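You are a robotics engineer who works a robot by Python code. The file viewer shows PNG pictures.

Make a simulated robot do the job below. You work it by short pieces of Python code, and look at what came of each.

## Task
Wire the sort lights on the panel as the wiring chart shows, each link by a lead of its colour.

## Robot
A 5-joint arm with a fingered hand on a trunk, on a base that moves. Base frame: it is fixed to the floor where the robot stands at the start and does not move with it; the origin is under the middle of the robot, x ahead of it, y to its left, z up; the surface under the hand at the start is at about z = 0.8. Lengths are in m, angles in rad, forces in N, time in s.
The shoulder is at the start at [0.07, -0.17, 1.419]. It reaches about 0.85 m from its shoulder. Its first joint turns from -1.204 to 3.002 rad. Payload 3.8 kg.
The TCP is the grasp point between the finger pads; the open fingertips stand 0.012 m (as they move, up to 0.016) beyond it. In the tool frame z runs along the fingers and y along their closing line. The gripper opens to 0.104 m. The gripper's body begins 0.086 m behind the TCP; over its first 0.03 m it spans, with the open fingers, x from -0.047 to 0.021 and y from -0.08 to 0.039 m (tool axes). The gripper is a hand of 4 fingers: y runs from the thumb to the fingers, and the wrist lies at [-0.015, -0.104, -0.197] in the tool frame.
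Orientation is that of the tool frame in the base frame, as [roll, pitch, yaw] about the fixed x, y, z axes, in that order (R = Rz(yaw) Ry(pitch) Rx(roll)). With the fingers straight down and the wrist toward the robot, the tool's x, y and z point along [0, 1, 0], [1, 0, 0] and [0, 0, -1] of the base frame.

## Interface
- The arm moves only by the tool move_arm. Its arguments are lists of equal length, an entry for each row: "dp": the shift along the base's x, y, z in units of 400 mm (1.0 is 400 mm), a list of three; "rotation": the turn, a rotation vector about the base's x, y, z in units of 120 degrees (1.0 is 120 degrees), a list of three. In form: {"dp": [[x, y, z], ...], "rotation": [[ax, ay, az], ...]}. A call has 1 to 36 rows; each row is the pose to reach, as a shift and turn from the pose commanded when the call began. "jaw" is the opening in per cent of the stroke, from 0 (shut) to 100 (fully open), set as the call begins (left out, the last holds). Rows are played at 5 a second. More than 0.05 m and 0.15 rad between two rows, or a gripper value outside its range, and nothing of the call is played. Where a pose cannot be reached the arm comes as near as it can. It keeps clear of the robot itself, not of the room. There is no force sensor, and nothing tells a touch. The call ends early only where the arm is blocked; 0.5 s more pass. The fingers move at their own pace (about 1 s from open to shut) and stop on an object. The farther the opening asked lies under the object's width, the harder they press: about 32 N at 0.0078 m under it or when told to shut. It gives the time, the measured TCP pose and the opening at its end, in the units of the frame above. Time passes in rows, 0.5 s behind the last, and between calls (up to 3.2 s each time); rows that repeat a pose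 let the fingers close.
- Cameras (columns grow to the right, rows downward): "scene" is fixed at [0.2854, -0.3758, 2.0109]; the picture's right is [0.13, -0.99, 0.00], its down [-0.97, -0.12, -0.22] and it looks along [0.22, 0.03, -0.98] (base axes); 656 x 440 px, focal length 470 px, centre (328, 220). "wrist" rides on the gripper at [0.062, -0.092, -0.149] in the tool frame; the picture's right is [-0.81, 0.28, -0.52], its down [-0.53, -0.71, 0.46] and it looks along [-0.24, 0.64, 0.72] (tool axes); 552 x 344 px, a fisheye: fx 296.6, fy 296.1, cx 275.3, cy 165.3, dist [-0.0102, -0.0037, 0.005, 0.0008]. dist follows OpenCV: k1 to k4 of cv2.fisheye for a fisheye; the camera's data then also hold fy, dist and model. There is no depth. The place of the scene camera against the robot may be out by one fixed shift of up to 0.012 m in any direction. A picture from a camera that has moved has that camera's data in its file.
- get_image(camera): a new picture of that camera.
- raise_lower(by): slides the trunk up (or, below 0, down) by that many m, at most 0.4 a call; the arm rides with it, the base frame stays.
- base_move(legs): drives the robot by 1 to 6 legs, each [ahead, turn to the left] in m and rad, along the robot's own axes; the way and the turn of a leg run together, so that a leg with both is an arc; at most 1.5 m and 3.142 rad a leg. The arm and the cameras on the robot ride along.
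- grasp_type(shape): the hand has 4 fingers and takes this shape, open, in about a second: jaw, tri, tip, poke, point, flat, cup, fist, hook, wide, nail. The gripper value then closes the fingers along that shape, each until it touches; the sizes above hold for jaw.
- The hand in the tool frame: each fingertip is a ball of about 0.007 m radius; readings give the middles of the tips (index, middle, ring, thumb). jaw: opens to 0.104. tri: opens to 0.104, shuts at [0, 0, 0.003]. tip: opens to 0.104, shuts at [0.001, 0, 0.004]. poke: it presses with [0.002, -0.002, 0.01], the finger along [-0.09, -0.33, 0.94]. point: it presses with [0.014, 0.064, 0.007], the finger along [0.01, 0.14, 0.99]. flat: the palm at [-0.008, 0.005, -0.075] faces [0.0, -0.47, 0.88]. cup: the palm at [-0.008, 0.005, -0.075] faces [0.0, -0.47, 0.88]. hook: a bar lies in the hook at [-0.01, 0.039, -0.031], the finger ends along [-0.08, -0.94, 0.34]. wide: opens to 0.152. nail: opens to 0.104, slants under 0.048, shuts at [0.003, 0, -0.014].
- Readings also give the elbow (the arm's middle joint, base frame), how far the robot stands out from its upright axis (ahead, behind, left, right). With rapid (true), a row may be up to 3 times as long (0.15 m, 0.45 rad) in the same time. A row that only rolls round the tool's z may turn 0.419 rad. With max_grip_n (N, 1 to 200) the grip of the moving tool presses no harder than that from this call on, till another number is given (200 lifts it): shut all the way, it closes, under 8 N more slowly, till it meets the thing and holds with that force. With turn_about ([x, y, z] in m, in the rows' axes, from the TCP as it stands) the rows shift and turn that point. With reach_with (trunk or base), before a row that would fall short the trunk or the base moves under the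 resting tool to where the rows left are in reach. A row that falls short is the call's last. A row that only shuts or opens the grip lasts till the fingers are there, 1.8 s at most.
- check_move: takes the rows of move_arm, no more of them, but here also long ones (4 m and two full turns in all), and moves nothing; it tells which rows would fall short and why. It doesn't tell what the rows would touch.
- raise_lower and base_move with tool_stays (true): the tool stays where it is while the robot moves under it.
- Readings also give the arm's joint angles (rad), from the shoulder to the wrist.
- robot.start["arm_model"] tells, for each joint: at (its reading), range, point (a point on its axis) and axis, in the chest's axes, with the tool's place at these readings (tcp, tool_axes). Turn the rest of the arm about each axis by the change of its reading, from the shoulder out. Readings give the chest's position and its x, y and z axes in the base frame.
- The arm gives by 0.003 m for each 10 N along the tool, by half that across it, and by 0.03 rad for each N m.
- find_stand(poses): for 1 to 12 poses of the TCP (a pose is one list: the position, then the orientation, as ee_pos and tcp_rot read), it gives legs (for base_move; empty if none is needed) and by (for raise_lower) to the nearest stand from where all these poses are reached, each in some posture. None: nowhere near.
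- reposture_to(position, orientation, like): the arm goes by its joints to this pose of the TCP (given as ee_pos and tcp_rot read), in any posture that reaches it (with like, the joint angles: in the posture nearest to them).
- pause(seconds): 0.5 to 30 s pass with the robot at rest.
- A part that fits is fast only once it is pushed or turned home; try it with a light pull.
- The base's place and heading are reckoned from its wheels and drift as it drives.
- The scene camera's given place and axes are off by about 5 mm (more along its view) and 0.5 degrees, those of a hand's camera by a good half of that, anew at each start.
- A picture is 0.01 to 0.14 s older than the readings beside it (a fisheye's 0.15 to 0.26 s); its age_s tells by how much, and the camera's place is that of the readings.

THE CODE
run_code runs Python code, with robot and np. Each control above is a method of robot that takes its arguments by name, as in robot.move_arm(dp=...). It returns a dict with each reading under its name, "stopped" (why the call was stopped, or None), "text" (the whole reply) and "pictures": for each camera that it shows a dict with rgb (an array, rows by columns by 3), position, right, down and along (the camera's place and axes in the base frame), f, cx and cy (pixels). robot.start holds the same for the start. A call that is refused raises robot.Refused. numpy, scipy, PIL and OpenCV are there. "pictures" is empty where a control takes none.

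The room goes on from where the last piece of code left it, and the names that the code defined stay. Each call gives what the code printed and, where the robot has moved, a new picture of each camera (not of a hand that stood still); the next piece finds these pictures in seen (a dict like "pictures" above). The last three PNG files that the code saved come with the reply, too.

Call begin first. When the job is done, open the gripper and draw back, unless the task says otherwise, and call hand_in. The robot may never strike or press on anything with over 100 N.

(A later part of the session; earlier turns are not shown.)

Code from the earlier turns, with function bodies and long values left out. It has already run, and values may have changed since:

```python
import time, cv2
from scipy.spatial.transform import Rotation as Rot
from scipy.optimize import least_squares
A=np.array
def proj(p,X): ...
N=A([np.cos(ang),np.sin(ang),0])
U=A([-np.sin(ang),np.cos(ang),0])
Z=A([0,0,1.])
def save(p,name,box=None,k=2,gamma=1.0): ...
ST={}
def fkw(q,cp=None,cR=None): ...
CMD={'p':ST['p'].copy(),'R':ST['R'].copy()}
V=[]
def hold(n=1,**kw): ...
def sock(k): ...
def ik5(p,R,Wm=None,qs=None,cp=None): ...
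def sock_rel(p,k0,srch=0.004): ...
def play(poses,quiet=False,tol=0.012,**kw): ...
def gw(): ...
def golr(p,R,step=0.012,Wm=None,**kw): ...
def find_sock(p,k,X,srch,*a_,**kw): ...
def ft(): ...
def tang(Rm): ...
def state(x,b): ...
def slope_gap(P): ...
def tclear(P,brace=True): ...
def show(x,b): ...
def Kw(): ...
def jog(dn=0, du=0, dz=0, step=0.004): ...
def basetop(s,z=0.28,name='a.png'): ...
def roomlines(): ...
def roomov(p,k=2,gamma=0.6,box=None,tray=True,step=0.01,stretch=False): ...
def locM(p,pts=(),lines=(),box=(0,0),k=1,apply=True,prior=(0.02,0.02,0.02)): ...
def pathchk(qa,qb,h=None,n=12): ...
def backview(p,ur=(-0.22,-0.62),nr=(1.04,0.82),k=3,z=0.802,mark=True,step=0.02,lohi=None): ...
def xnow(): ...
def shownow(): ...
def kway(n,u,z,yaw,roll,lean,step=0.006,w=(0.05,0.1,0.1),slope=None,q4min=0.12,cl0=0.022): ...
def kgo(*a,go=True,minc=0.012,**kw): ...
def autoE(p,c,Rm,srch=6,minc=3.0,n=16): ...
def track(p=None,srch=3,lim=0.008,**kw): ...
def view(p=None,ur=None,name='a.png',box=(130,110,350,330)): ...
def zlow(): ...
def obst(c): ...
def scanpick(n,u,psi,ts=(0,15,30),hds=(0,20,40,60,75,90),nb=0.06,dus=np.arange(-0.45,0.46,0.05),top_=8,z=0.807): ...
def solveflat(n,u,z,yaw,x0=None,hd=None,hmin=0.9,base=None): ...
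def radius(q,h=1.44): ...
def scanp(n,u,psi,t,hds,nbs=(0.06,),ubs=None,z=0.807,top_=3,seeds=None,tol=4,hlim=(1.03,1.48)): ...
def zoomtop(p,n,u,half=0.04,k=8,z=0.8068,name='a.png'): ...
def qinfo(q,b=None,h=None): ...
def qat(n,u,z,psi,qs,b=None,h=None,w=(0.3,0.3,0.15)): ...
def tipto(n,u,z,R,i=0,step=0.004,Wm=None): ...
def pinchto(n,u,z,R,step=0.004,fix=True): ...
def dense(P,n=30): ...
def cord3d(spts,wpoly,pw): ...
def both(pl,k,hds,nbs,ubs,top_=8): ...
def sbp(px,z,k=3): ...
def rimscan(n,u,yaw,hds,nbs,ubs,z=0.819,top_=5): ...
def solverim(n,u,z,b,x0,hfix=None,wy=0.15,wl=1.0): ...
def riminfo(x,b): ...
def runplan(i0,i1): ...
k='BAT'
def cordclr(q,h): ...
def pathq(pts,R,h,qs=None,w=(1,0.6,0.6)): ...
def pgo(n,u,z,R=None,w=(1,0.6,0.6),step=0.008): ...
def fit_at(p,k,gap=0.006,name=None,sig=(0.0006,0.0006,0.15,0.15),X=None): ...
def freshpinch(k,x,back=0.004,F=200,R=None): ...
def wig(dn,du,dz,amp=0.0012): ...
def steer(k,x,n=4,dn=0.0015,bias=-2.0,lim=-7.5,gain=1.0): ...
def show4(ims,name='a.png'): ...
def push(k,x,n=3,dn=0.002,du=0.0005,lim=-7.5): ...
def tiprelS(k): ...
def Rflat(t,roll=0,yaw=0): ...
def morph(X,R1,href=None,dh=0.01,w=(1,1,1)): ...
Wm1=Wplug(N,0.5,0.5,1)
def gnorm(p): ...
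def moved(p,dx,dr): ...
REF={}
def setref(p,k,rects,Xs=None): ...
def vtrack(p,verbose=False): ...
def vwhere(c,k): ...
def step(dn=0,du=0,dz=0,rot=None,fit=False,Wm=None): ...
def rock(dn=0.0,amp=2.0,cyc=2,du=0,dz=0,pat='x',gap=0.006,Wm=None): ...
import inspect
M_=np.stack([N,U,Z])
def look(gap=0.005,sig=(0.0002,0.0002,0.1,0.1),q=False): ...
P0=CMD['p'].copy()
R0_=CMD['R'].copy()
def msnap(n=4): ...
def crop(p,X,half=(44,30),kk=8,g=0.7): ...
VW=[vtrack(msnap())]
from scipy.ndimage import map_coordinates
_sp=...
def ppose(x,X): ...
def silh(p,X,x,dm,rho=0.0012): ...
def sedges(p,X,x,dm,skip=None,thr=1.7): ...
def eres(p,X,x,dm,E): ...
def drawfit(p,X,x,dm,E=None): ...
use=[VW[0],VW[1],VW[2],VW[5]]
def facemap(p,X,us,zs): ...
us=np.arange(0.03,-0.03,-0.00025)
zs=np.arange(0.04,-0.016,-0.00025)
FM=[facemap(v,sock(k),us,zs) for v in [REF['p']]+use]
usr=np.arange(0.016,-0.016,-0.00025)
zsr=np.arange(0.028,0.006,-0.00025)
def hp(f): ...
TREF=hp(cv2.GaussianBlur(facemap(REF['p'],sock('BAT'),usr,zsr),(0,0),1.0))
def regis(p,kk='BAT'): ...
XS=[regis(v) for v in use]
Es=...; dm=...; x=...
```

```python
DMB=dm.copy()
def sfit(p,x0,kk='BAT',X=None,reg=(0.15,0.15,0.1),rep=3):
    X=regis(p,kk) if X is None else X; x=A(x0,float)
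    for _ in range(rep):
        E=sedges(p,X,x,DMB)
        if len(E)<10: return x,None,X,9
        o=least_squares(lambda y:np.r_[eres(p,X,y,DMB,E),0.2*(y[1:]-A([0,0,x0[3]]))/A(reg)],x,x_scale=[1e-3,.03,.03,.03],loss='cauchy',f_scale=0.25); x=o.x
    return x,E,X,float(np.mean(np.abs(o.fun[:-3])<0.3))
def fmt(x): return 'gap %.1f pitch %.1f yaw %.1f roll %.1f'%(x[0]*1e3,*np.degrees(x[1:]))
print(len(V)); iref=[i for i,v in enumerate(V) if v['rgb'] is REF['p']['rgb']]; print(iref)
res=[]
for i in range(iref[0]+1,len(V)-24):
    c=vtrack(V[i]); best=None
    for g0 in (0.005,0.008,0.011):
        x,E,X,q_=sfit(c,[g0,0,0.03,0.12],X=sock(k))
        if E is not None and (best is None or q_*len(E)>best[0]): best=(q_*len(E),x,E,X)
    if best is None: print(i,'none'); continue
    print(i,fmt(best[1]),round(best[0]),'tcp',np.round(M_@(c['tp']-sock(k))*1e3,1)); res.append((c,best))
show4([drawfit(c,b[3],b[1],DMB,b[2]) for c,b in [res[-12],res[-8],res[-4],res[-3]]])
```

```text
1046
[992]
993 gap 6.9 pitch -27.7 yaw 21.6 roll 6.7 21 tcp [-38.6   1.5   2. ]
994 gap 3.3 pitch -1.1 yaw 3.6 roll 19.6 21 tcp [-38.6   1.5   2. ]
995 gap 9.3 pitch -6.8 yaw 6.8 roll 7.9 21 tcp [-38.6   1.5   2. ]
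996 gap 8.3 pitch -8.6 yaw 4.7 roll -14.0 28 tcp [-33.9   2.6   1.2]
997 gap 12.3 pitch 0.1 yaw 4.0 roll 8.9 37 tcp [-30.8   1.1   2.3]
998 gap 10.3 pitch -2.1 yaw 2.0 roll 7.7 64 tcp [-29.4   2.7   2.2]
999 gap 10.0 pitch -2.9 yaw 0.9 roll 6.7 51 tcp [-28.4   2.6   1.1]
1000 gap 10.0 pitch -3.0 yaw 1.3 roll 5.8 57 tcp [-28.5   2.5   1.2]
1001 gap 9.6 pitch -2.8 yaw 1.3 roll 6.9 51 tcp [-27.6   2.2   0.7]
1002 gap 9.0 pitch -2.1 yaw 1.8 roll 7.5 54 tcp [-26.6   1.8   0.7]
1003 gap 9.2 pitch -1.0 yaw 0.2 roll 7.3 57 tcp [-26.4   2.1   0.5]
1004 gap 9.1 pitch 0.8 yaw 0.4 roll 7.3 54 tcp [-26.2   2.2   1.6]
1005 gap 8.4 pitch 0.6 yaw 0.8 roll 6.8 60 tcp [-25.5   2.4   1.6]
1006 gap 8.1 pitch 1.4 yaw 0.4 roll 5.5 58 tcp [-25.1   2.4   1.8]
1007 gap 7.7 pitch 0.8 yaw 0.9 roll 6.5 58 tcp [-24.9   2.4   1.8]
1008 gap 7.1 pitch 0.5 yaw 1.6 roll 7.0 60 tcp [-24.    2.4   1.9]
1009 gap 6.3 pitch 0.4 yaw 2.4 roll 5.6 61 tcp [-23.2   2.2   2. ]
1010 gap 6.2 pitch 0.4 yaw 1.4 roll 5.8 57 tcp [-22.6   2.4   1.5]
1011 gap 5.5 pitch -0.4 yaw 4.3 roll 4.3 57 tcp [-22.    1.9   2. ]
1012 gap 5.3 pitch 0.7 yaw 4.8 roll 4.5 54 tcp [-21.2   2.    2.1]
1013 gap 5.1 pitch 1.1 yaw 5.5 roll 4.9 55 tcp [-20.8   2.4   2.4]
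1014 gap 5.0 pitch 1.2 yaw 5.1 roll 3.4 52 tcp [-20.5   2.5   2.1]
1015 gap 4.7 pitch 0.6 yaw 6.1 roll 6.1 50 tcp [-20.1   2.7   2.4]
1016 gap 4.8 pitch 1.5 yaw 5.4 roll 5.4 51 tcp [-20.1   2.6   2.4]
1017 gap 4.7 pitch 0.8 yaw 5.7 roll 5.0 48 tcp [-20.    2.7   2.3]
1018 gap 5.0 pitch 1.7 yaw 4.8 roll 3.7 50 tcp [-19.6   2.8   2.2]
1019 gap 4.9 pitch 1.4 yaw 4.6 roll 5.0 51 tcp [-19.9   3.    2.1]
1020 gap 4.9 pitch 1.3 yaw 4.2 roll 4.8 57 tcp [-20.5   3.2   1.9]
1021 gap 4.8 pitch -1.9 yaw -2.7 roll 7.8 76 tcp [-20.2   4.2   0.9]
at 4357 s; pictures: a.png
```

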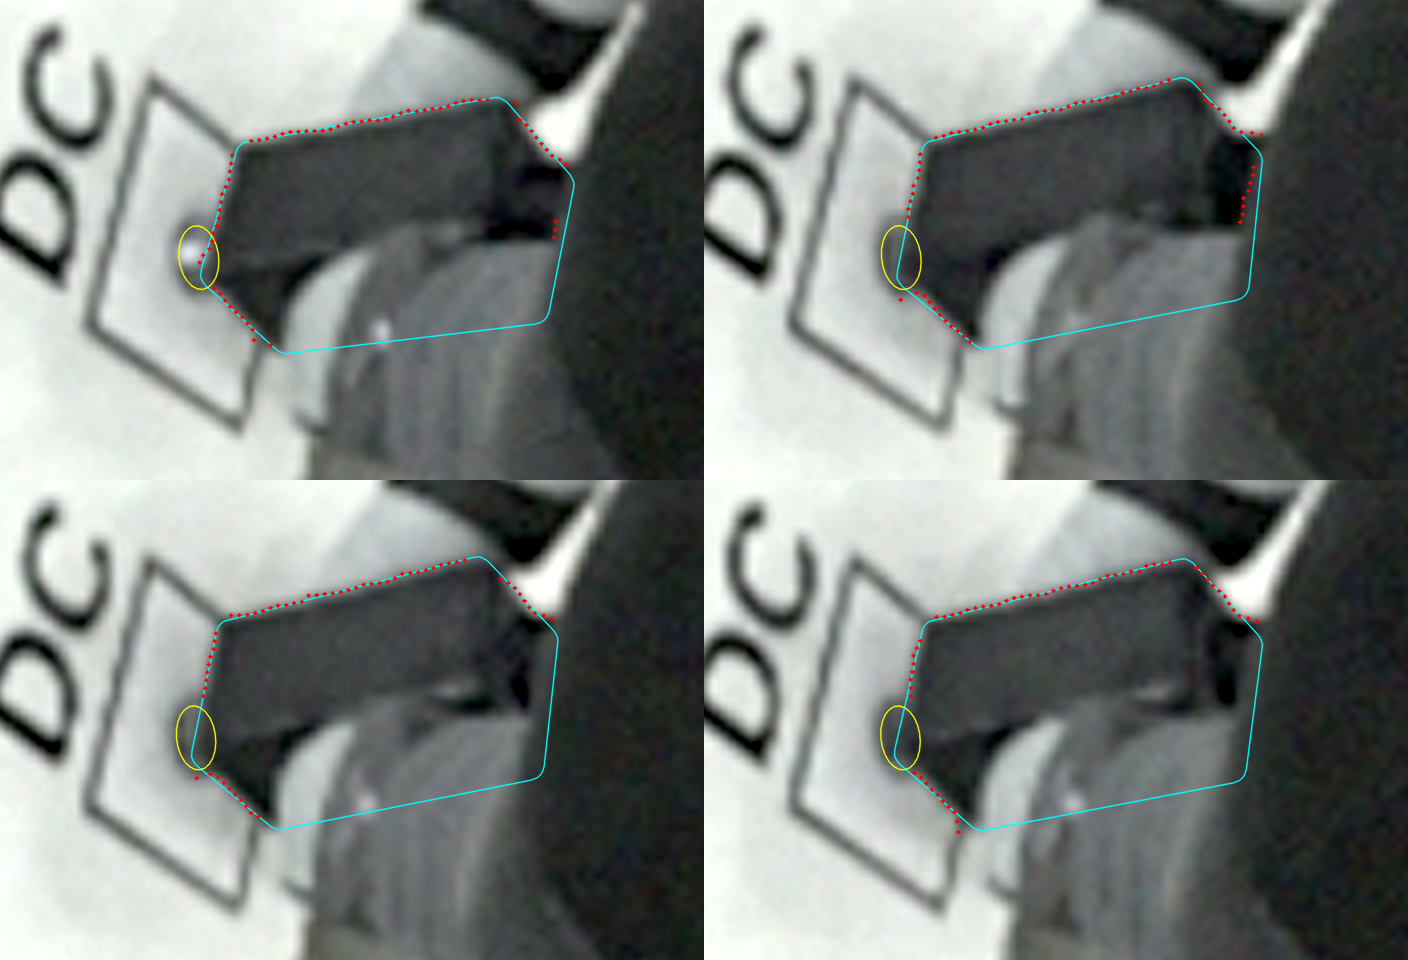

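```python
def look2(x0,n=2,pr=True):
    c=vtrack(msnap(n)); x,E,X,q_=sfit(c,x0); f=A(ST['r']['fingertips'])
    tp_=(c['tp']+f[[0,3]]@c['tR'].T-X)@np.stack([N,U,Z],1)*1e3
    if pr: print(fmt(x),'q%.2f'%q_,0 if E is None else len(E),'lag',np.round(c['lag'],1),'tips',np.round(tp_,1).tolist(),'fy',round(f[0][1]*1e3,1),round(f[3][1]*1e3,1))
    c['tips']=tp_; return c,x,drawfit(c,X,x,DMB,E)
golr(P0+0.028*Z-0.025*N+0.07*U,R0_,step=0.008,Wm=Wm1); golr(P0+0.028*Z-0.02*N-0.003*U,R0_,step=0.008,Wm=Wm1)
golr(P0+0.008*Z-0.008*N-0.003*U,R0_,step=0.006,Wm=Wm1); golr(P0-0.001*Z-0.005*N-0.003*U,R0_,step=0.003,Wm=Wm1); hold(1)
c,x,im=look2([0.0047,-0.04,-0.04,0.12]); save(im,'a.png',k=1)
```

```text
gap 4.7 pitch -2.6 yaw -2.3 roll 7.8 q0.90 98 lag [-0.8  3.8 -0.3] tips [[-21.3, -18.9, -4.9], [-21.0, 23.9, 3.5]] fy 20.9 -22.7
at 4363 s; pictures: scene, wrist, a.png
```

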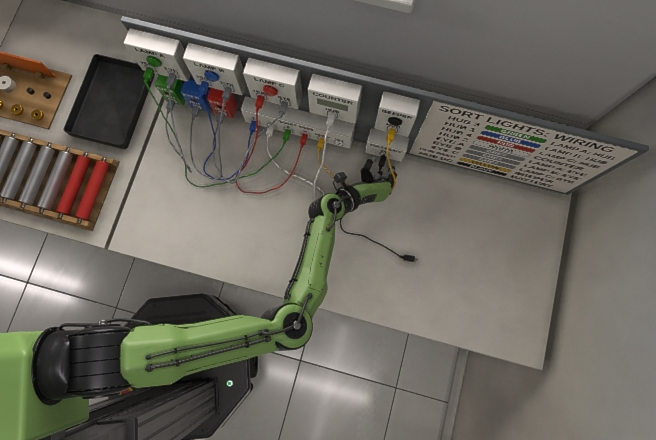

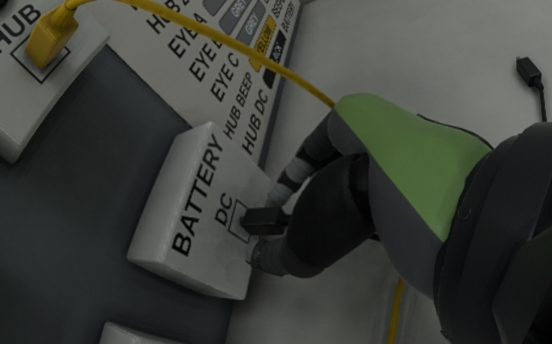

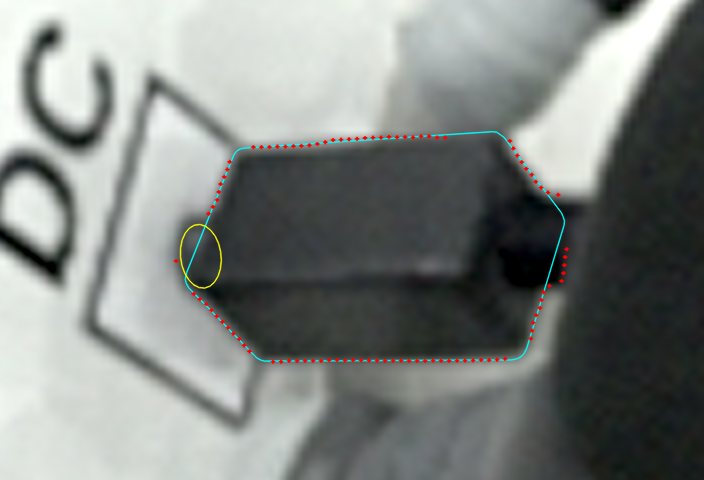

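```python
golr(CMD['p']-0.001*U,R0_,step=0.003,Wm=Wm1)
hold(4,jaw=0,max_grip_n=6); c,x,im=look2(x); ims=[im]
hold(3,jaw=0,max_grip_n=200); c,x,im=look2(x); ims.append(im)
show4(ims)
```

```text
gap 4.6 pitch -3.1 yaw -2.4 roll 7.7 q0.75 63 lag [-1.   3.1 -0.6] tips [[-20.3, -11.0, -2.9], [-21.6, 14.1, 1.0]] fy 11.0 -14.3
gap 4.9 pitch -1.3 yaw -1.1 roll 8.4 q0.90 63 lag [-0.6  3.4 -0.5] tips [[-19.7, -11.2, -3.0], [-22.1, 11.2, -0.4]] fy 11.5 -11.0
at 4368 s; pictures: scene, wrist, a.png
```

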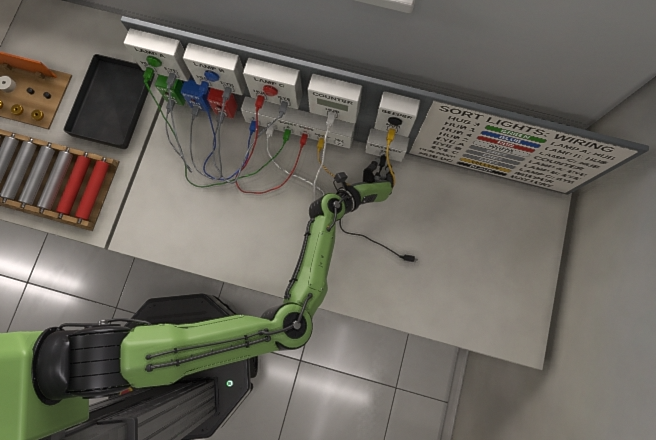

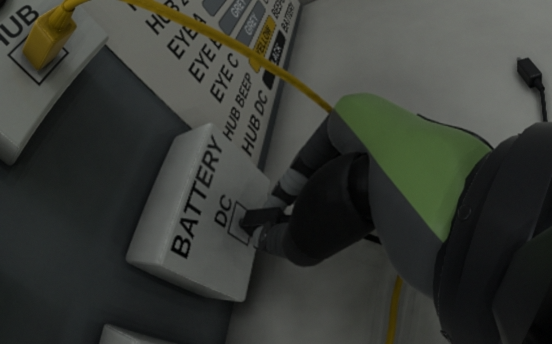

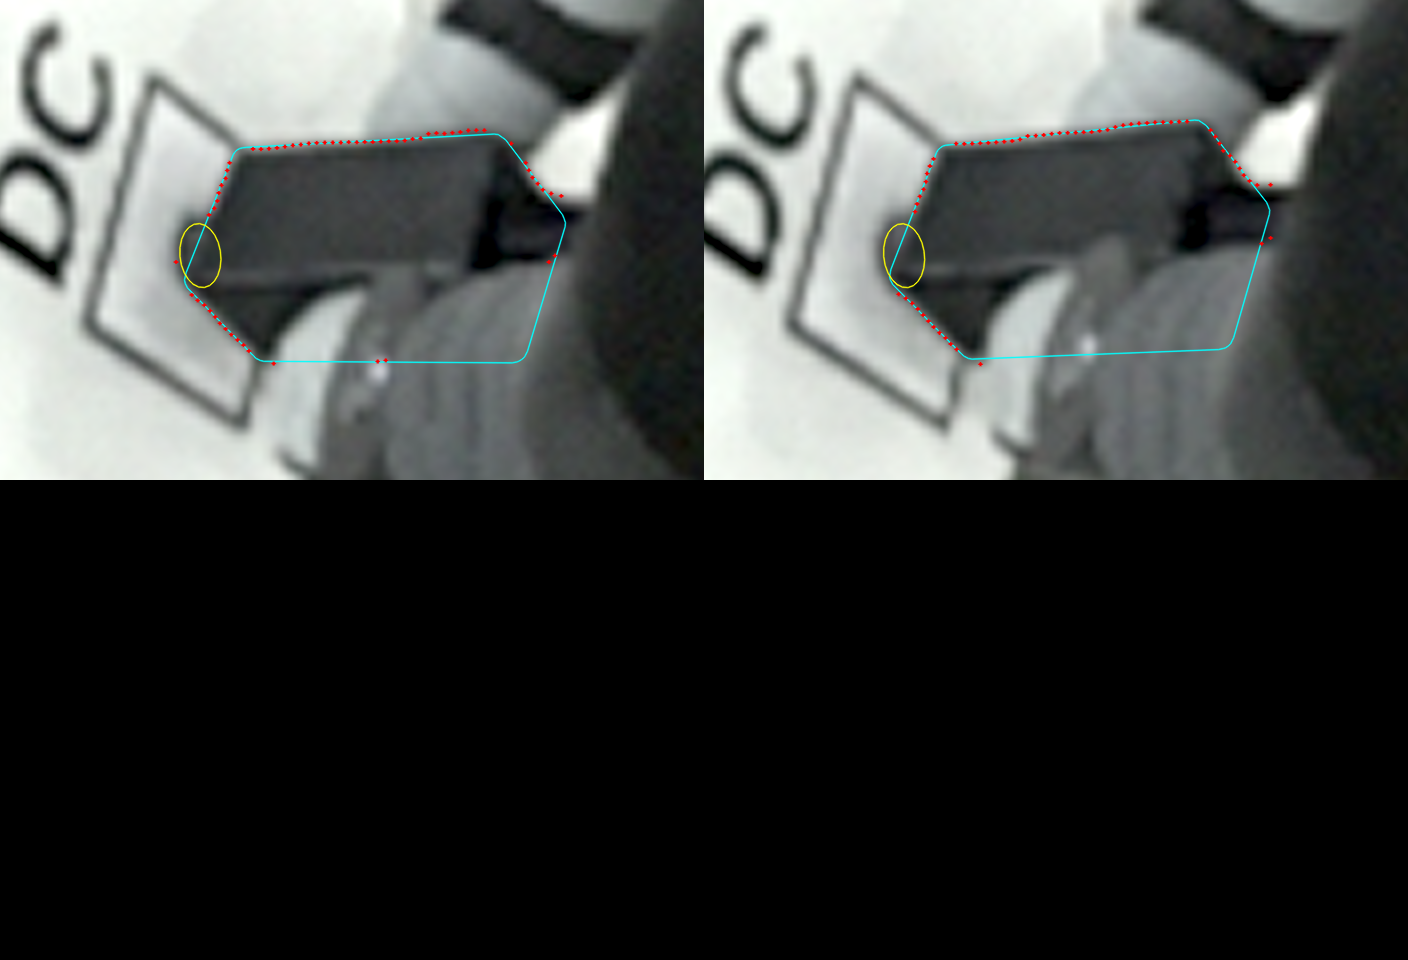

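```python
RH=CMD['R'].copy()
def shift(dn,du,dz):
    p1=CMD['p']+(dn*N+du*U+dz*Z)*1e-3; q=ik5(p1,RH,Wm1,ST['q']); B=fkw(q)[1]; return play([(p1,B)]*2,tol=0.025)
def servo(x,n=5,dn=1.3,lim=-10,ff=0.3,lever=22,tol=2.8):
    ims=[]
    for i in range(n):
        pt,yw=x[1],x[2]; ok=np.degrees(np.hypot(pt,yw))<tol; d=dn if ok else 0
        du=float(np.clip(yw*lever*1.3,-1.5,1.5))+ff*d; dz=float(np.clip(-pt*lever*1.0,-1.2,1.2))
        shift(d,du,dz); print('cmd',round(d,1),round(du,1),round(dz,1),end='  '); c,x,im=look2(x); ims.append(im)
        if c['lag'][0]<lim or x[0]<0.0005 or gw()<0.004 or c['tips'][:,0].max()>-9.5: break
    return c,x,ims
c,x,ims=servo(x,6); show4(ims)
```

```text
cmd 1.3 -0.1 0.5  gap 4.9 pitch -1.2 yaw 0.0 roll 8.8 q0.90 63 lag [-1.6  3.7 -0.9] tips [[-19.7, -11.5, -3.7], [-22.7, 11.1, 0.7]] fy 12.1 -10.8
cmd 1.3 0.4 0.5  gap 4.8 pitch -1.7 yaw 1.6 roll 6.7 q0.84 68 lag [-2.9  3.3 -0.8] tips [[-19.8, -11.5, -3.1], [-23.2, 9.7, 0.4]] fy 12.1 -9.3
cmd 1.3 1.2 0.7  gap 4.9 pitch -0.6 yaw 2.7 roll 5.0 q0.88 68 lag [-3.8  1.8 -1. ] tips [[-19.2, -12.8, -3.2], [-22.7, 10.7, 0.2]] fy 13.2 -10.4
cmd 1.3 1.7 0.2  gap 5.1 pitch 0.7 yaw 2.5 roll 4.6 q0.76 68 lag [-4.5  0.8 -0.9] tips [[-19.1, -12.8, -3.2], [-22.1, 10.5, -0.5]] fy 13.9 -9.4
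cmd 1.3 1.6 -0.3  gap 5.0 pitch 0.5 yaw 2.8 roll 6.0 q0.85 61 lag [-5.7 -0.2 -0.5] tips [[-19.1, -13.8, -2.1], [-21.5, 10.0, 0.5]] fy 15.3 -8.5
cmd 0 1.4 -0.2  gap 5.0 pitch 0.0 yaw 2.3 roll 6.8 q0.88 65 lag [-5.3 -0.4 -0.5] tips [[-17.8, -13.4, -4.6], [-22.6, 9.4, 0.2]] fy 16.5 -6.6
at 4371 s; pictures: scene, wrist, a.png
```

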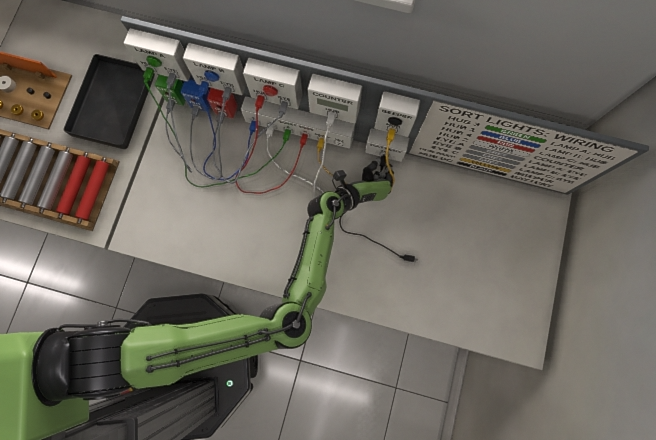

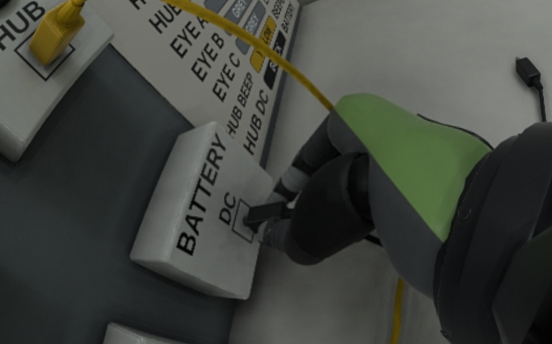

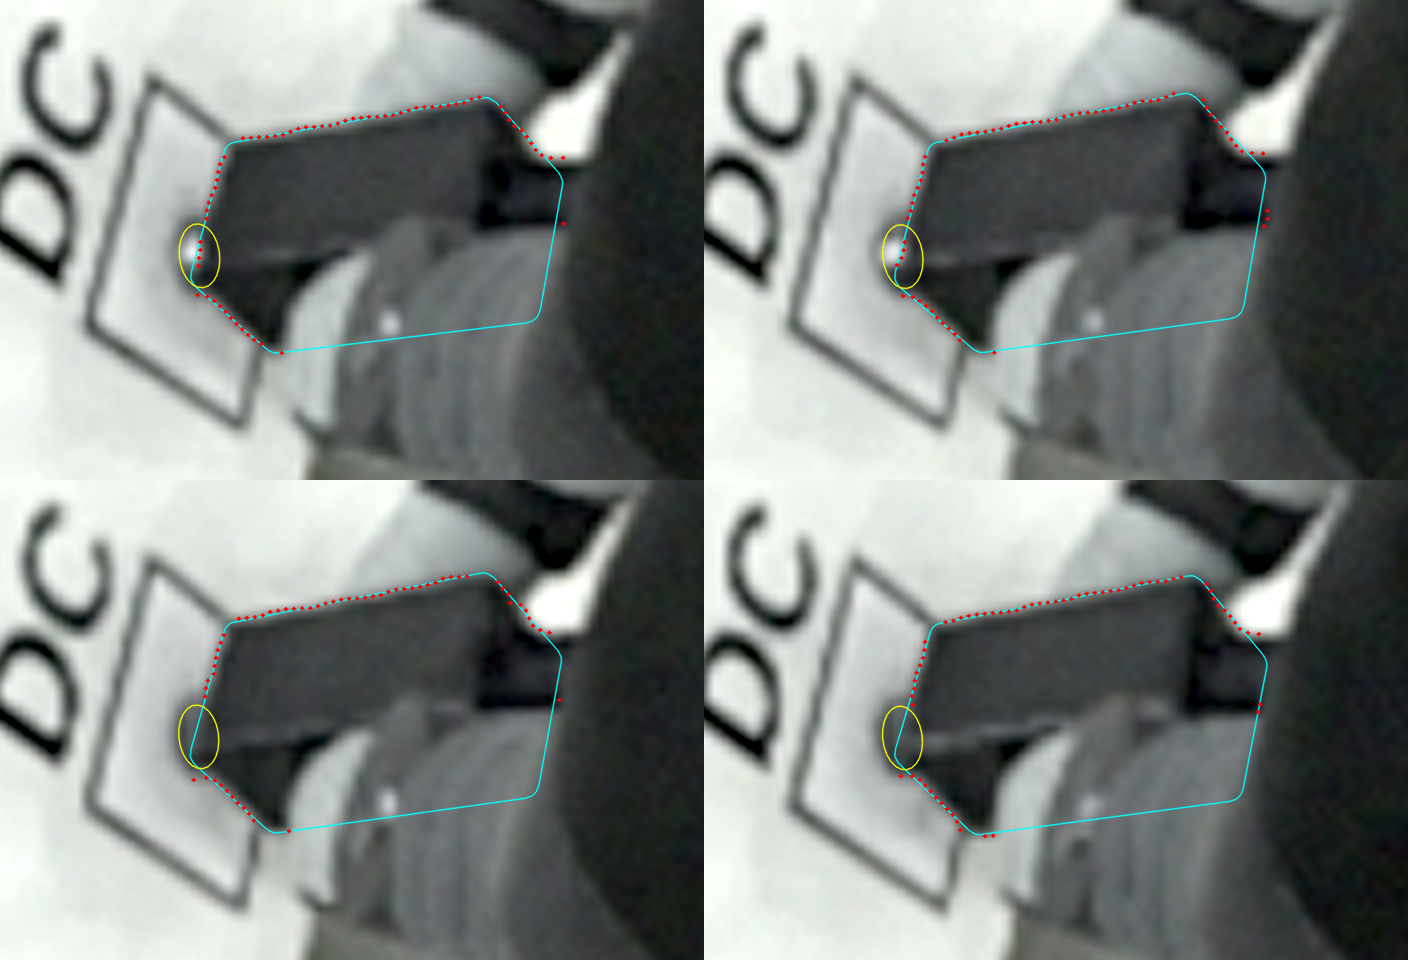

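```python
c,x,ims=servo(x,7,dn=1.3,lim=-9.5,ff=0.5,lever=30,tol=1.6); show4(ims)
```

```text
cmd 0 1.5 -0.0  gap 4.8 pitch -1.2 yaw 3.2 roll 7.4 q0.91 66 lag [-5.3 -1.2 -0.4] tips [[-17.8, -12.8, -4.5], [-22.4, 10.1, 0.4]] fy 16.5 -6.6
cmd 0 1.5 0.6  gap 4.5 pitch -2.6 yaw 4.5 roll 8.5 q0.97 66 lag [-5.1 -0.5 -0.9] tips [[-17.6, -12.6, -3.9], [-21.0, 9.6, 1.2]] fy 18.4 -4.1
cmd 0 1.5 1.2  gap 4.5 pitch -1.9 yaw 4.1 roll 8.9 q0.85 68 lag [-5.1 -1.8 -2.1] tips [[-17.6, -12.3, -3.9], [-21.7, 9.5, 1.6]] fy 18.4 -3.8
cmd 0 1.5 1.0  gap 4.4 pitch -1.1 yaw 1.5 roll 15.1 q0.86 63 lag [-5.2 -1.5 -3.1] tips [[-18.4, -10.6, -5.3], [-22.1, 10.9, 2.8]] fy 18.7 -3.6
cmd 0 1.0 0.6  gap 4.3 pitch 0.1 yaw 1.2 roll 16.9 q0.83 66 lag [-5.1 -2.1 -3.3] tips [[-17.8, -11.7, -4.6], [-22.0, 11.4, 3.3]] fy 20.2 -3.6
cmd 1.3 1.5 -0.0  gap 4.3 pitch 0.7 yaw 0.3 roll 18.7 q0.75 69 lag [-6.2 -2.9 -3.3] tips [[-17.7, -11.1, -4.6], [-21.5, 9.9, 3.3]] fy 20.2 -1.6
cmd 1.3 0.9 -0.3  gap 4.2 pitch -0.8 yaw -0.9 roll 24.1 q0.81 69 lag [-7.3 -2.1 -3.7] tips [[-17.7, -9.8, -4.8], [-20.6, 11.1, 4.6]] fy 20.4 -1.5
at 4375 s; pictures: scene, wrist, a.png
```

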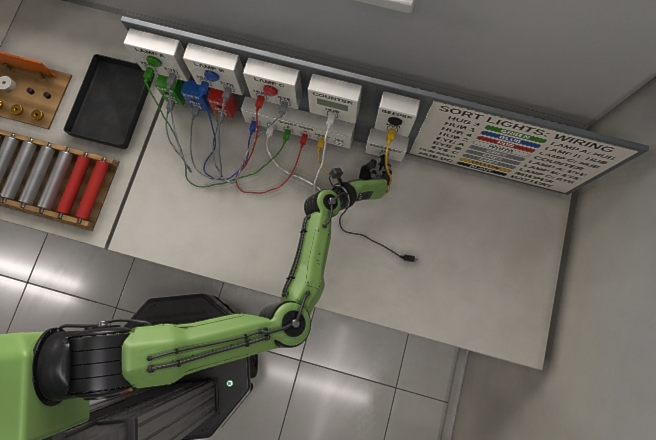

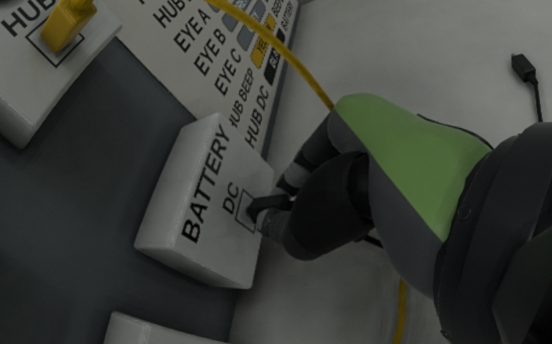

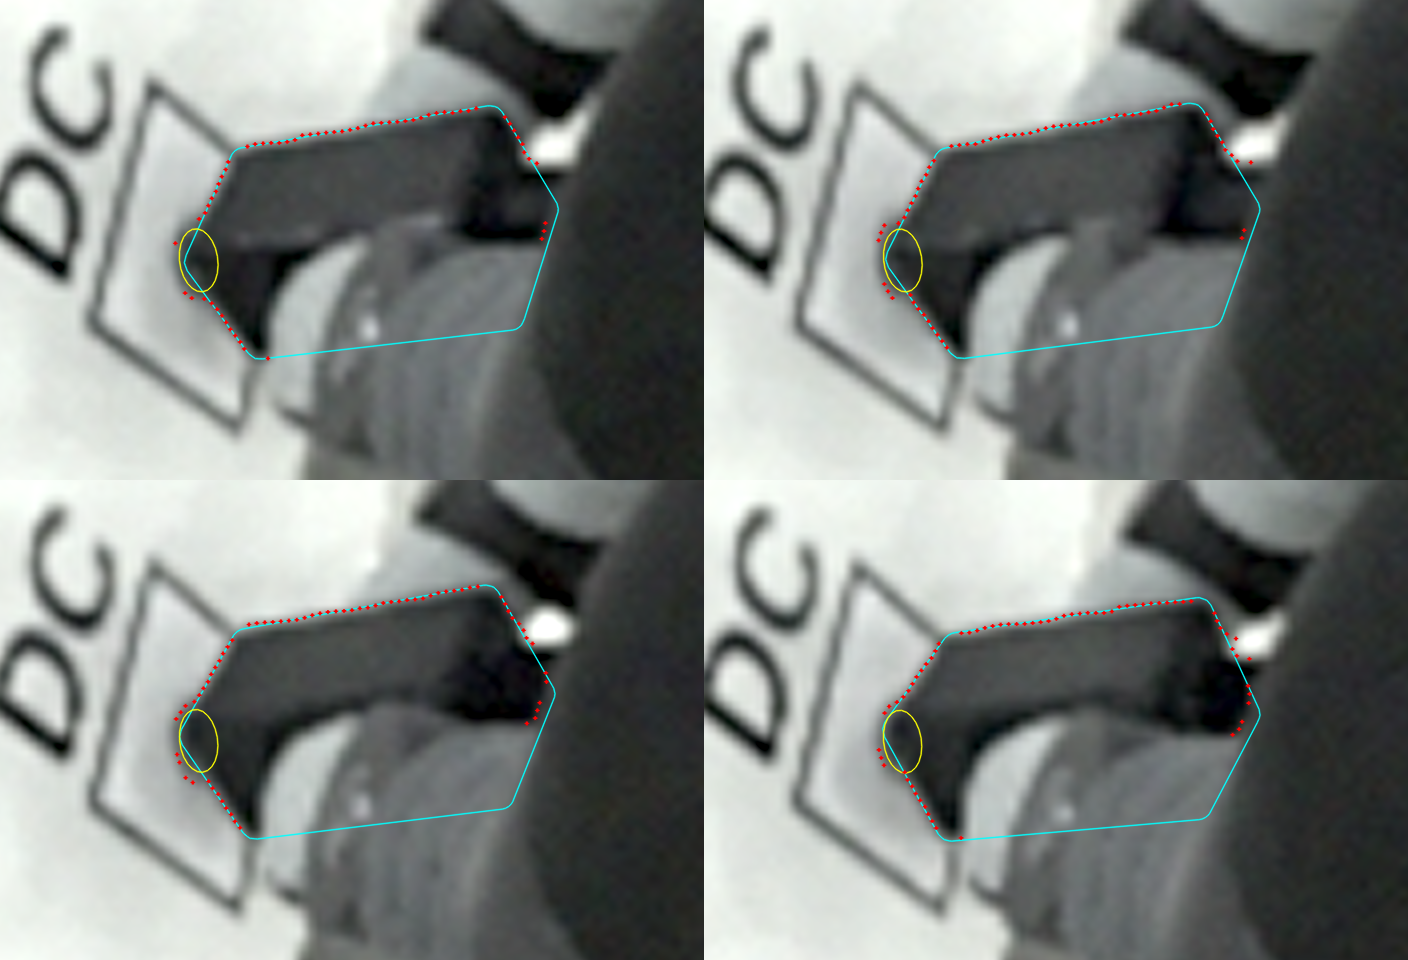

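```python
shift(-3,-3,-1.5); shift(-2.5,-3,-1.5); c,x,im=look2(x); ims=[im]
shift(0,-3,0); hold(4,jaw=28); c,x,im=look2(x,3); ims.append(im); show4(ims)
for i in range(870,992):
    v=V[i]; d=M_@(v['tp']-sock(k))*1e3
    if abs(d[1])>15 or abs(d[2])>25 or d[0]<-50: continue
    X=regis(v); best=None
    for g0 in (0.003,0.005,0.008):
        x_,E,X,q_=sfit(v,[g0,0,0.03,0.06],X=X,rep=2)
        if E is not None and (best is None or q_*len(E)>best[0]): best=(q_*len(E),x_,E,X)
    if best is not None: print(i,fmt(best[1]),round(best[0]),'tcp',np.round(d,1),'t',round(np.degrees(np.arccos(-v['tR'][2,2]))))
```

```text
gap 3.0 pitch -1.4 yaw 0.6 roll 27.5 q0.73 63 lag [-1.4  4.1 -1.5] tips [[-17.1, -9.5, -5.6], [-19.7, 10.9, 3.8]] fy 20.4 -1.1
gap 3.0 pitch -0.6 yaw -2.8 roll 20.0 q0.85 102 lag [-2.5  3.8 -1. ] tips [[-19.4, -14.0, -4.2], [-18.8, 29.8, 2.7]] fy 21.6 -22.8
935 gap 8.2 pitch 1.0 yaw 0.3 roll 6.3 17 tcp [-44.6  -0.5   3.2] t 43
936 gap -0.2 pitch -10.8 yaw 10.2 roll 3.9 25 tcp [-31.8  -0.9   1.2] t 43
937 gap -0.5 pitch -13.5 yaw 13.2 roll 8.6 27 tcp [-30.7   0.1   3.1] t 43
938 gap 9.6 pitch -2.2 yaw 0.3 roll 0.9 63 tcp [-29.1  -2.1   3.1] t 43
939 gap 4.6 pitch -1.3 yaw 6.7 roll -16.3 37 tcp [-26.7  -0.6   4.3] t 43
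940 gap 7.4 pitch -3.7 yaw 2.8 roll 0.5 59 tcp [-25.6  -0.5   2.9] t 43
941 gap 7.4 pitch -2.1 yaw 2.7 roll -2.6 51 tcp [-25.   -2.7   3.5] t 43
942 gap 6.7 pitch -1.2 yaw 4.4 roll -4.3 55 tcp [-24.   -2.3   3.4] t 42
943 gap 6.3 pitch 0.2 yaw 5.2 roll -3.9 57 tcp [-21.7  -2.9   3.7] t 42
944 gap 5.5 pitch -4.4 yaw 7.7 roll -5.7 58 tcp [-21.4  -2.3   3.1] t 42
945 gap 5.4 pitch -5.6 yaw 9.4 roll -6.2 58 tcp [-20.4  -3.3   5. ] t 42
946 gap 5.4 pitch -5.4 yaw 9.3 roll -6.2 61 tcp [-20.4  -3.3   5. ] t 42
947 gap 5.3 pitch -5.6 yaw 7.0 roll -0.1 56 tcp [-22.5  -1.5   4.9] t 42
948 gap 5.6 pitch -2.7 yaw 6.1 roll -1.6 55 tcp [-22.6   0.    4.2] t 42
949 gap 5.3 pitch -2.3 yaw 7.3 roll -7.1 55 tcp [-20.9  -0.6   5.1] t 42
950 gap 4.9 pitch -4.4 yaw 9.5 roll 0.0 51 tcp [-20.5  -0.2   4.8] t 42
951 gap 4.1 pitch -14.9 yaw 15.9 roll -4.7 38 tcp [-18.4  -0.1   3.9] t 42
952 gap 5.3 pitch -4.0 yaw 1.8 roll -2.5 58 tcp [-19.2   0.9   3.8] t 42
953 gap 5.1 pitch -5.2 yaw 1.4 roll -4.1 52 tcp [-16.9   0.1   2.8] t 42
954 gap 5.1 pitch -5.1 yaw 1.4 roll -0.7 69 tcp [-26.    0.7   2.2] t 42
955 gap 5.1 pitch -5.3 yaw 1.3 roll -1.6 58 tcp [-26.    0.9   2.1] t 42
956 gap 4.7 pitch -8.8 yaw 5.6 roll 3.7 58 tcp [-24.5   0.2   1.3] t 42
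957 gap 5.4 pitch -5.0 yaw 4.3 roll 2.1 60 tcp [-25.   -0.5   1.5] t 42
958 gap 4.9 pitch -6.0 yaw 6.8 roll 1.0 63 tcp [-23.3   0.7   2. ] t 42
959 gap 4.8 pitch -5.0 yaw 8.8 roll 1.4 66 tcp [-22.2   0.    2. ] t 42
960 gap 5.3 pitch 1.0 yaw 6.0 roll -1.9 51 tcp [-20.3   0.2   2.4] t 42
961 gap 4.5 pitch -5.0 yaw 11.5 roll -0.5 70 tcp [-19.1   0.3   3.8] t 42
962 gap 4.2 pitch -6.3 yaw 12.8 roll 0.8 62 tcp [-17.3   0.3   4.3] t 42
963 gap 5.1 pitch -4.2 yaw 1.3 roll -4.4 58 tcp [-18.1  -1.4   1.6] t 42
964 gap 4.5 pitch -6.8 yaw 2.9 roll -0.6 77 tcp [-32.4  -0.5   3.4] t 43
965 gap 5.1 pitch -3.8 yaw 0.7 roll -3.1 59 tcp [-22.6  -1.1   2.5] t 42
966 gap 4.5 pitch -5.8 yaw 4.8 roll -4.9 59 tcp [-22.7  -1.    2.9] t 42
967 gap 4.5 pitch -6.8 yaw 6.3 roll 2.8 58 tcp [-22.7  -0.4   2.8] t 42
968 gap 4.9 pitch -6.3 yaw 3.1 roll 5.8 57 tcp [-21.7   1.1   1.6] t 41
969 gap 4.4 pitch -7.9 yaw 3.3 roll -1.2 70 tcp [-19.5   3.    1.1] t 41
970 gap 4.0 pitch -11.0 yaw 6.4 roll 10.1 63 tcp [-18.7   3.2   3. ] t 41
971 gap 4.7 pitch -6.4 yaw 4.1 roll 4.4 54 tcp [-18.3   4.2   1.2] t 40
972 gap 4.7 pitch -6.4 yaw 5.2 roll 6.0 65 tcp [-18.1   4.7   2.4] t 40
973 gap 4.7 pitch -4.2 yaw 4.6 roll 11.9 53 tcp [-16.6   5.6   3.6] t 41
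974 gap 4.2 pitch -3.9 yaw -0.4 roll -2.2 67 tcp [-16.2   0.7   3.6] t 41
975 gap 5.2 pitch 0.9 yaw -4.2 roll 3.1 78 tcp [-43.   -0.1   5.6] t 42
976 gap 3.7 pitch -4.5 yaw -0.9 roll 2.1 50 tcp [-49.1   2.7   1.1] t 65
977 gap 4.4 pitch -2.2 yaw -1.9 roll 1.9 75 tcp [-25.    0.7  -0.5] t 65
978 gap 4.4 pitch -2.5 yaw -3.7 roll 1.1 43 tcp [-25.1  -0.3  -0.2] t 65
979 gap 4.2 pitch -4.5 yaw -3.5 roll 2.8 48 tcp [-24.2   0.5  -1.4] t 65
980 gap 4.1 pitch -5.0 yaw -3.7 roll 3.8 45 tcp [-23.2   0.2  -0.1] t 65
981 gap 4.3 pitch -3.2 yaw -3.7 roll 5.3 39 tcp [-22.2  -0.9  -1.1] t 65
982 gap 4.4 pitch -3.8 yaw -0.5 roll 5.7 50 tcp [-22.4  -0.2   1. ] t 66
983 gap 4.5 pitch -1.5 yaw 0.1 roll 6.0 57 tcp [-21.6  -0.5   1. ] t 66
984 gap 4.5 pitch -1.8 yaw 0.8 roll 5.9 58 tcp [-21.2  -0.6   1. ] t 66
985 gap 4.7 pitch -0.1 yaw 0.1 roll 5.0 52 tcp [-20.3   0.4   0.6] t 66
986 gap 4.4 pitch -1.7 yaw 2.7 roll 4.4 57 tcp [-20.   -0.1   0.9] t 65
987 gap 4.2 pitch -3.0 yaw 3.6 roll 2.2 58 tcp [-21.   -0.5   1.2] t 65
988 gap 4.3 pitch 0.8 yaw 1.4 roll 6.3 55 tcp [-21.3   1.1   1.4] t 65
989 gap 4.3 pitch 0.5 yaw 2.0 roll 5.7 57 tcp [-22.    1.4   1.2] t 65
990 gap 5.0 pitch 0.4 yaw 0.8 roll 8.0 57 tcp [-23.3   2.6   1.7] t 65
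991 gap 9.8 pitch 0.7 yaw 1.9 roll 6.2 54 tcp [-26.4   1.3   1.4] t 65
at 4379 s; pictures: scene, wrist, a.png
```

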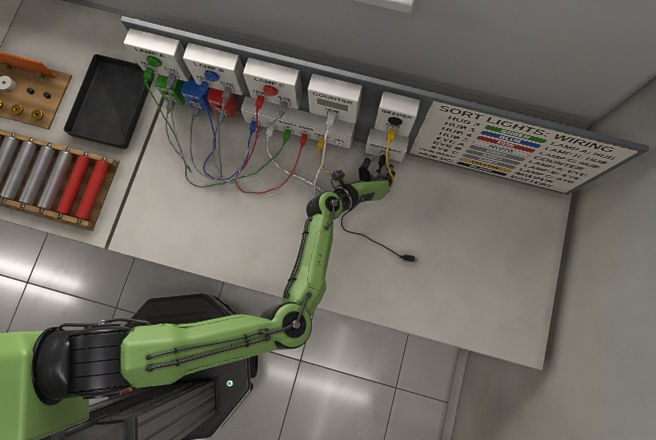

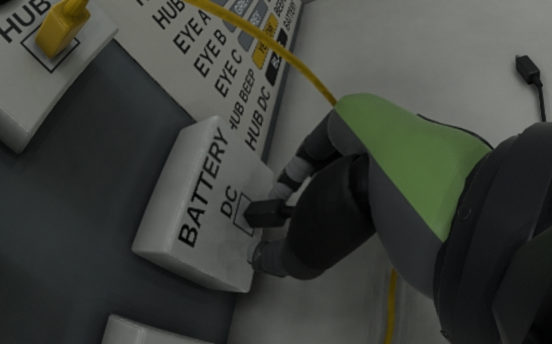

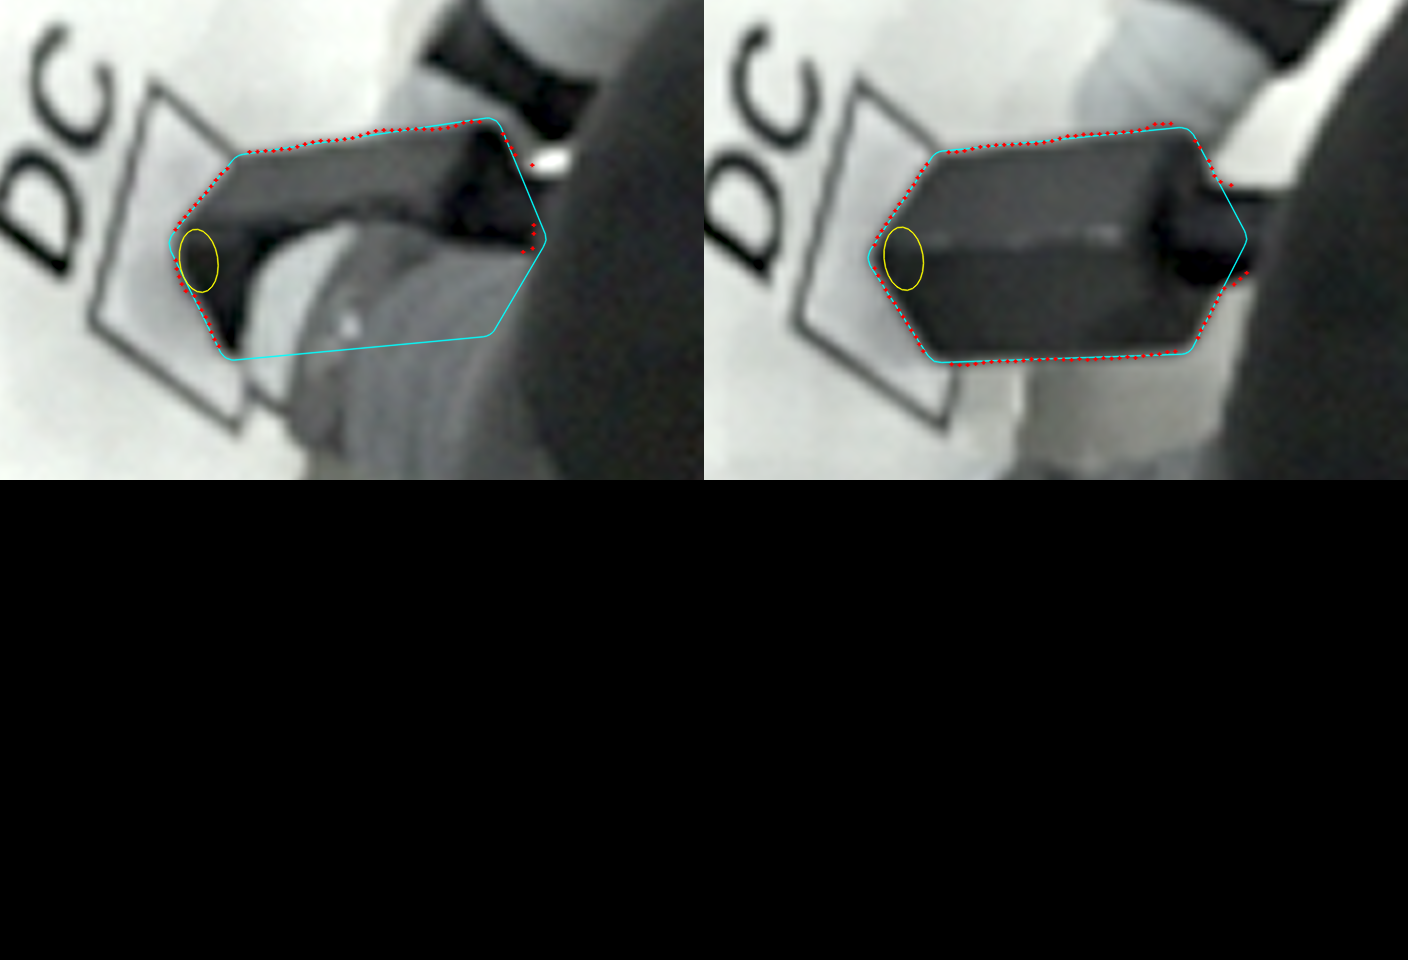

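```python
def ctips(c,tgt):
    d=A(tgt)-c['tips'].mean(0); p1=CMD['p']+d@M_*1e-3; q=ik5(p1,RH,Wm1,ST['q']); golr(p1,fkw(q)[1],step=0.005,Wm=Wm1); hold(1)
ctips(c,[-39,3.5,-0.4]); c,x,im=look2(x); ims=[im]
ctips(c,[-39,1.6,-0.4]); c,x,im=look2(x); ims.append(im)
hold(5,jaw=0,max_grip_n=6); c,x,im=look2(x); ims.append(im); show4(ims)
```

```text
gap 2.9 pitch -2.1 yaw -1.5 roll 21.2 q0.94 87 lag [-2.4  2.8 -0.4] tips [[-39.3, -19.5, -3.2], [-38.7, 24.4, 3.6]] fy 21.6 -22.8
gap 2.8 pitch -2.2 yaw -1.4 roll 21.1 q0.96 91 lag [-2.4  3.6 -0. ] tips [[-38.7, -19.1, -2.7], [-38.6, 24.3, 3.4]] fy 21.0 -22.8
gap 3.0 pitch -1.5 yaw -3.2 roll 20.6 q0.77 77 lag [-2.5  3.1 -0.3] tips [[-39.6, -7.1, -0.6], [-40.6, 10.0, 1.7]] fy 8.4 -8.8
at 4385 s; pictures: scene, wrist, a.png
```

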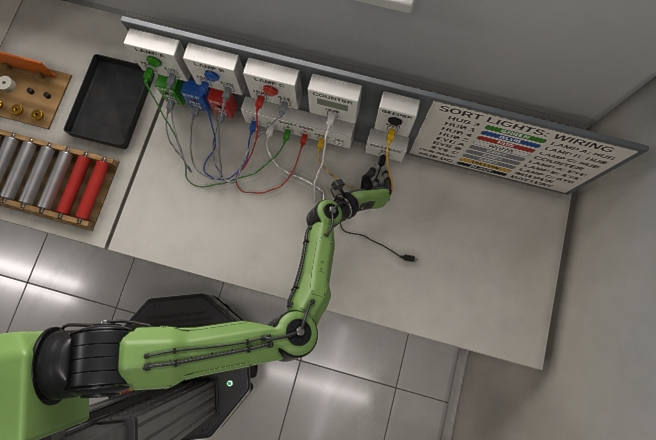

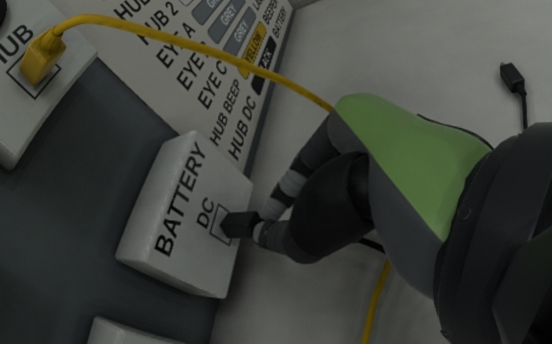

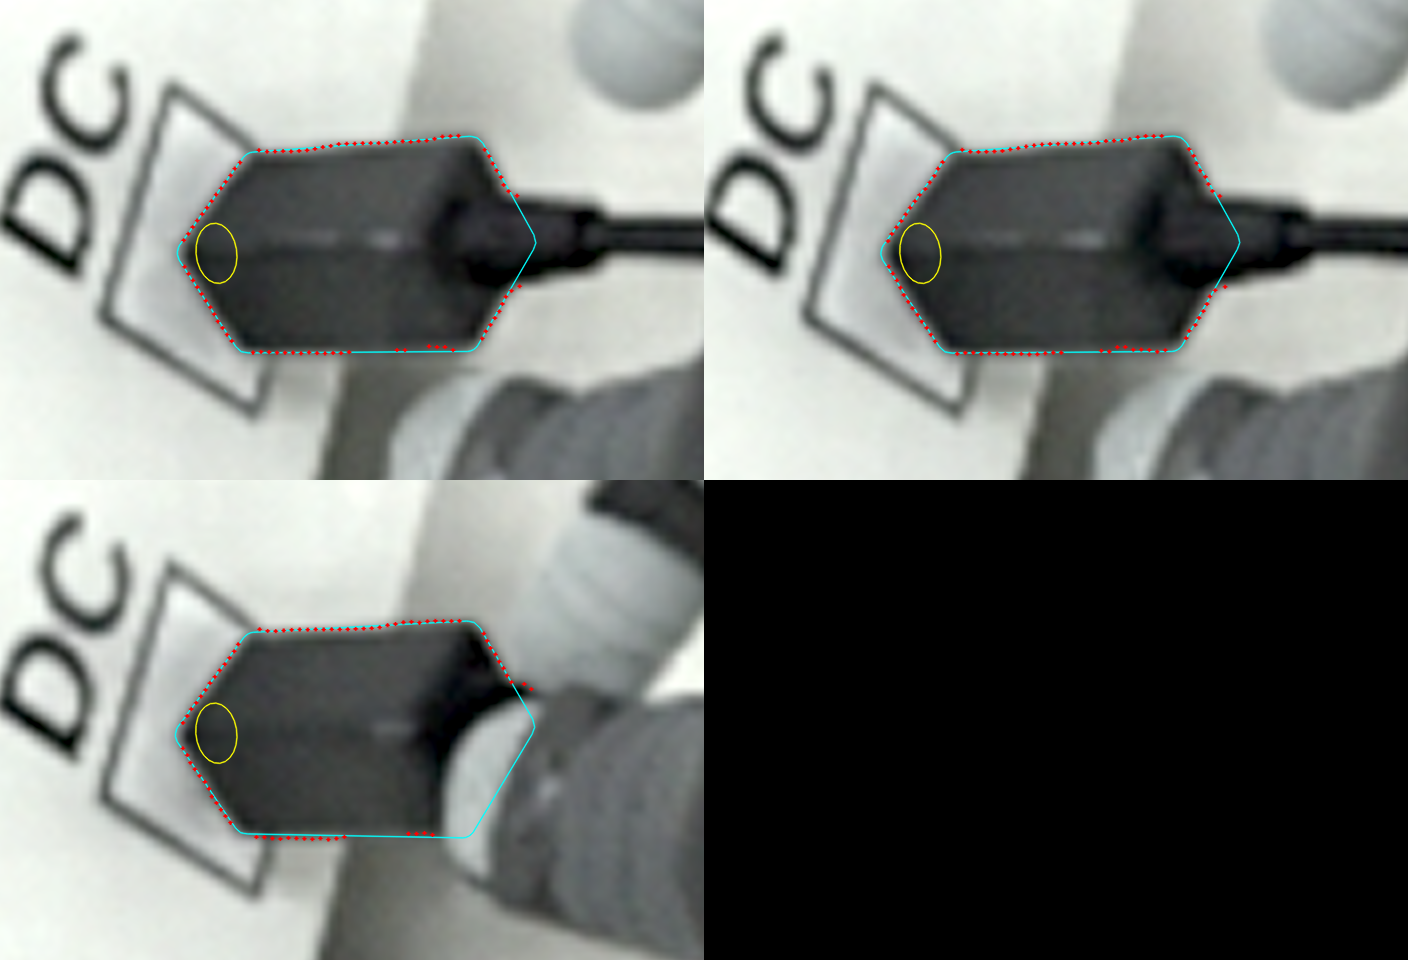

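```python
ims=[]
for i in range(7):
    du=float(np.clip(x[2]*20,-0.8,0.8)); dz=float(np.clip(-x[1]*15,-0.5,0.5))
    shift(1.5,du,dz); print('cmd',round(du,1),round(dz,1),end='  '); c,x,im=look2(x); ims.append(im)
    if c['lag'][0]<-7.5 or x[0]<0.0004: break
show4(ims)
```

```text
cmd -0.8 0.4  gap 2.9 pitch -1.6 yaw -3.2 roll 20.7 q0.81 78 lag [-3.7  3.8 -0.8] tips [[-39.3, -7.3, -0.7], [-40.3, 9.8, 1.6]] fy 8.4 -8.8
cmd -0.8 0.4  gap 2.8 pitch -1.1 yaw -0.4 roll 20.8 q0.90 79 lag [-4.6  2.9 -0.9] tips [[-38.7, -8.9, -0.3], [-39.8, 8.2, 1.9]] fy 8.4 -8.8
cmd -0.1 0.3  gap 3.0 pitch -0.8 yaw -0.2 roll 20.8 q0.94 79 lag [-5.6  2.8 -1.1] tips [[-38.1, -9.3, -0.3], [-39.7, 7.0, 1.0]] fy 8.4 -7.8
cmd -0.1 0.2  gap 2.9 pitch -2.4 yaw 0.9 roll 20.6 q0.88 80 lag [-5.1  2.6 -1. ] tips [[-36.2, -9.5, 0.0], [-38.4, 7.6, 1.2]] fy 8.4 -8.6
cmd 0.3 0.5  gap 2.9 pitch -2.8 yaw 0.9 roll 20.7 q0.88 73 lag [-5.6  2.4 -1.2] tips [[-35.2, -9.4, 0.4], [-37.4, 7.7, 1.6]] fy 8.4 -8.6
cmd 0.3 0.5  gap 2.6 pitch -3.4 yaw 2.0 roll 20.7 q0.89 73 lag [-6.6  1.8 -1.3] tips [[-34.7, -9.6, 0.7], [-36.4, 6.5, 2.4]] fy 8.4 -7.7
cmd 0.7 0.5  gap 2.4 pitch -3.1 yaw 2.4 roll 20.5 q0.86 71 lag [-7.6  1.  -1.6] tips [[-34.2, -9.7, 0.9], [-35.8, 6.4, 2.6]] fy 8.4 -7.7
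at 4388 s; pictures: scene, wrist, a.png
```

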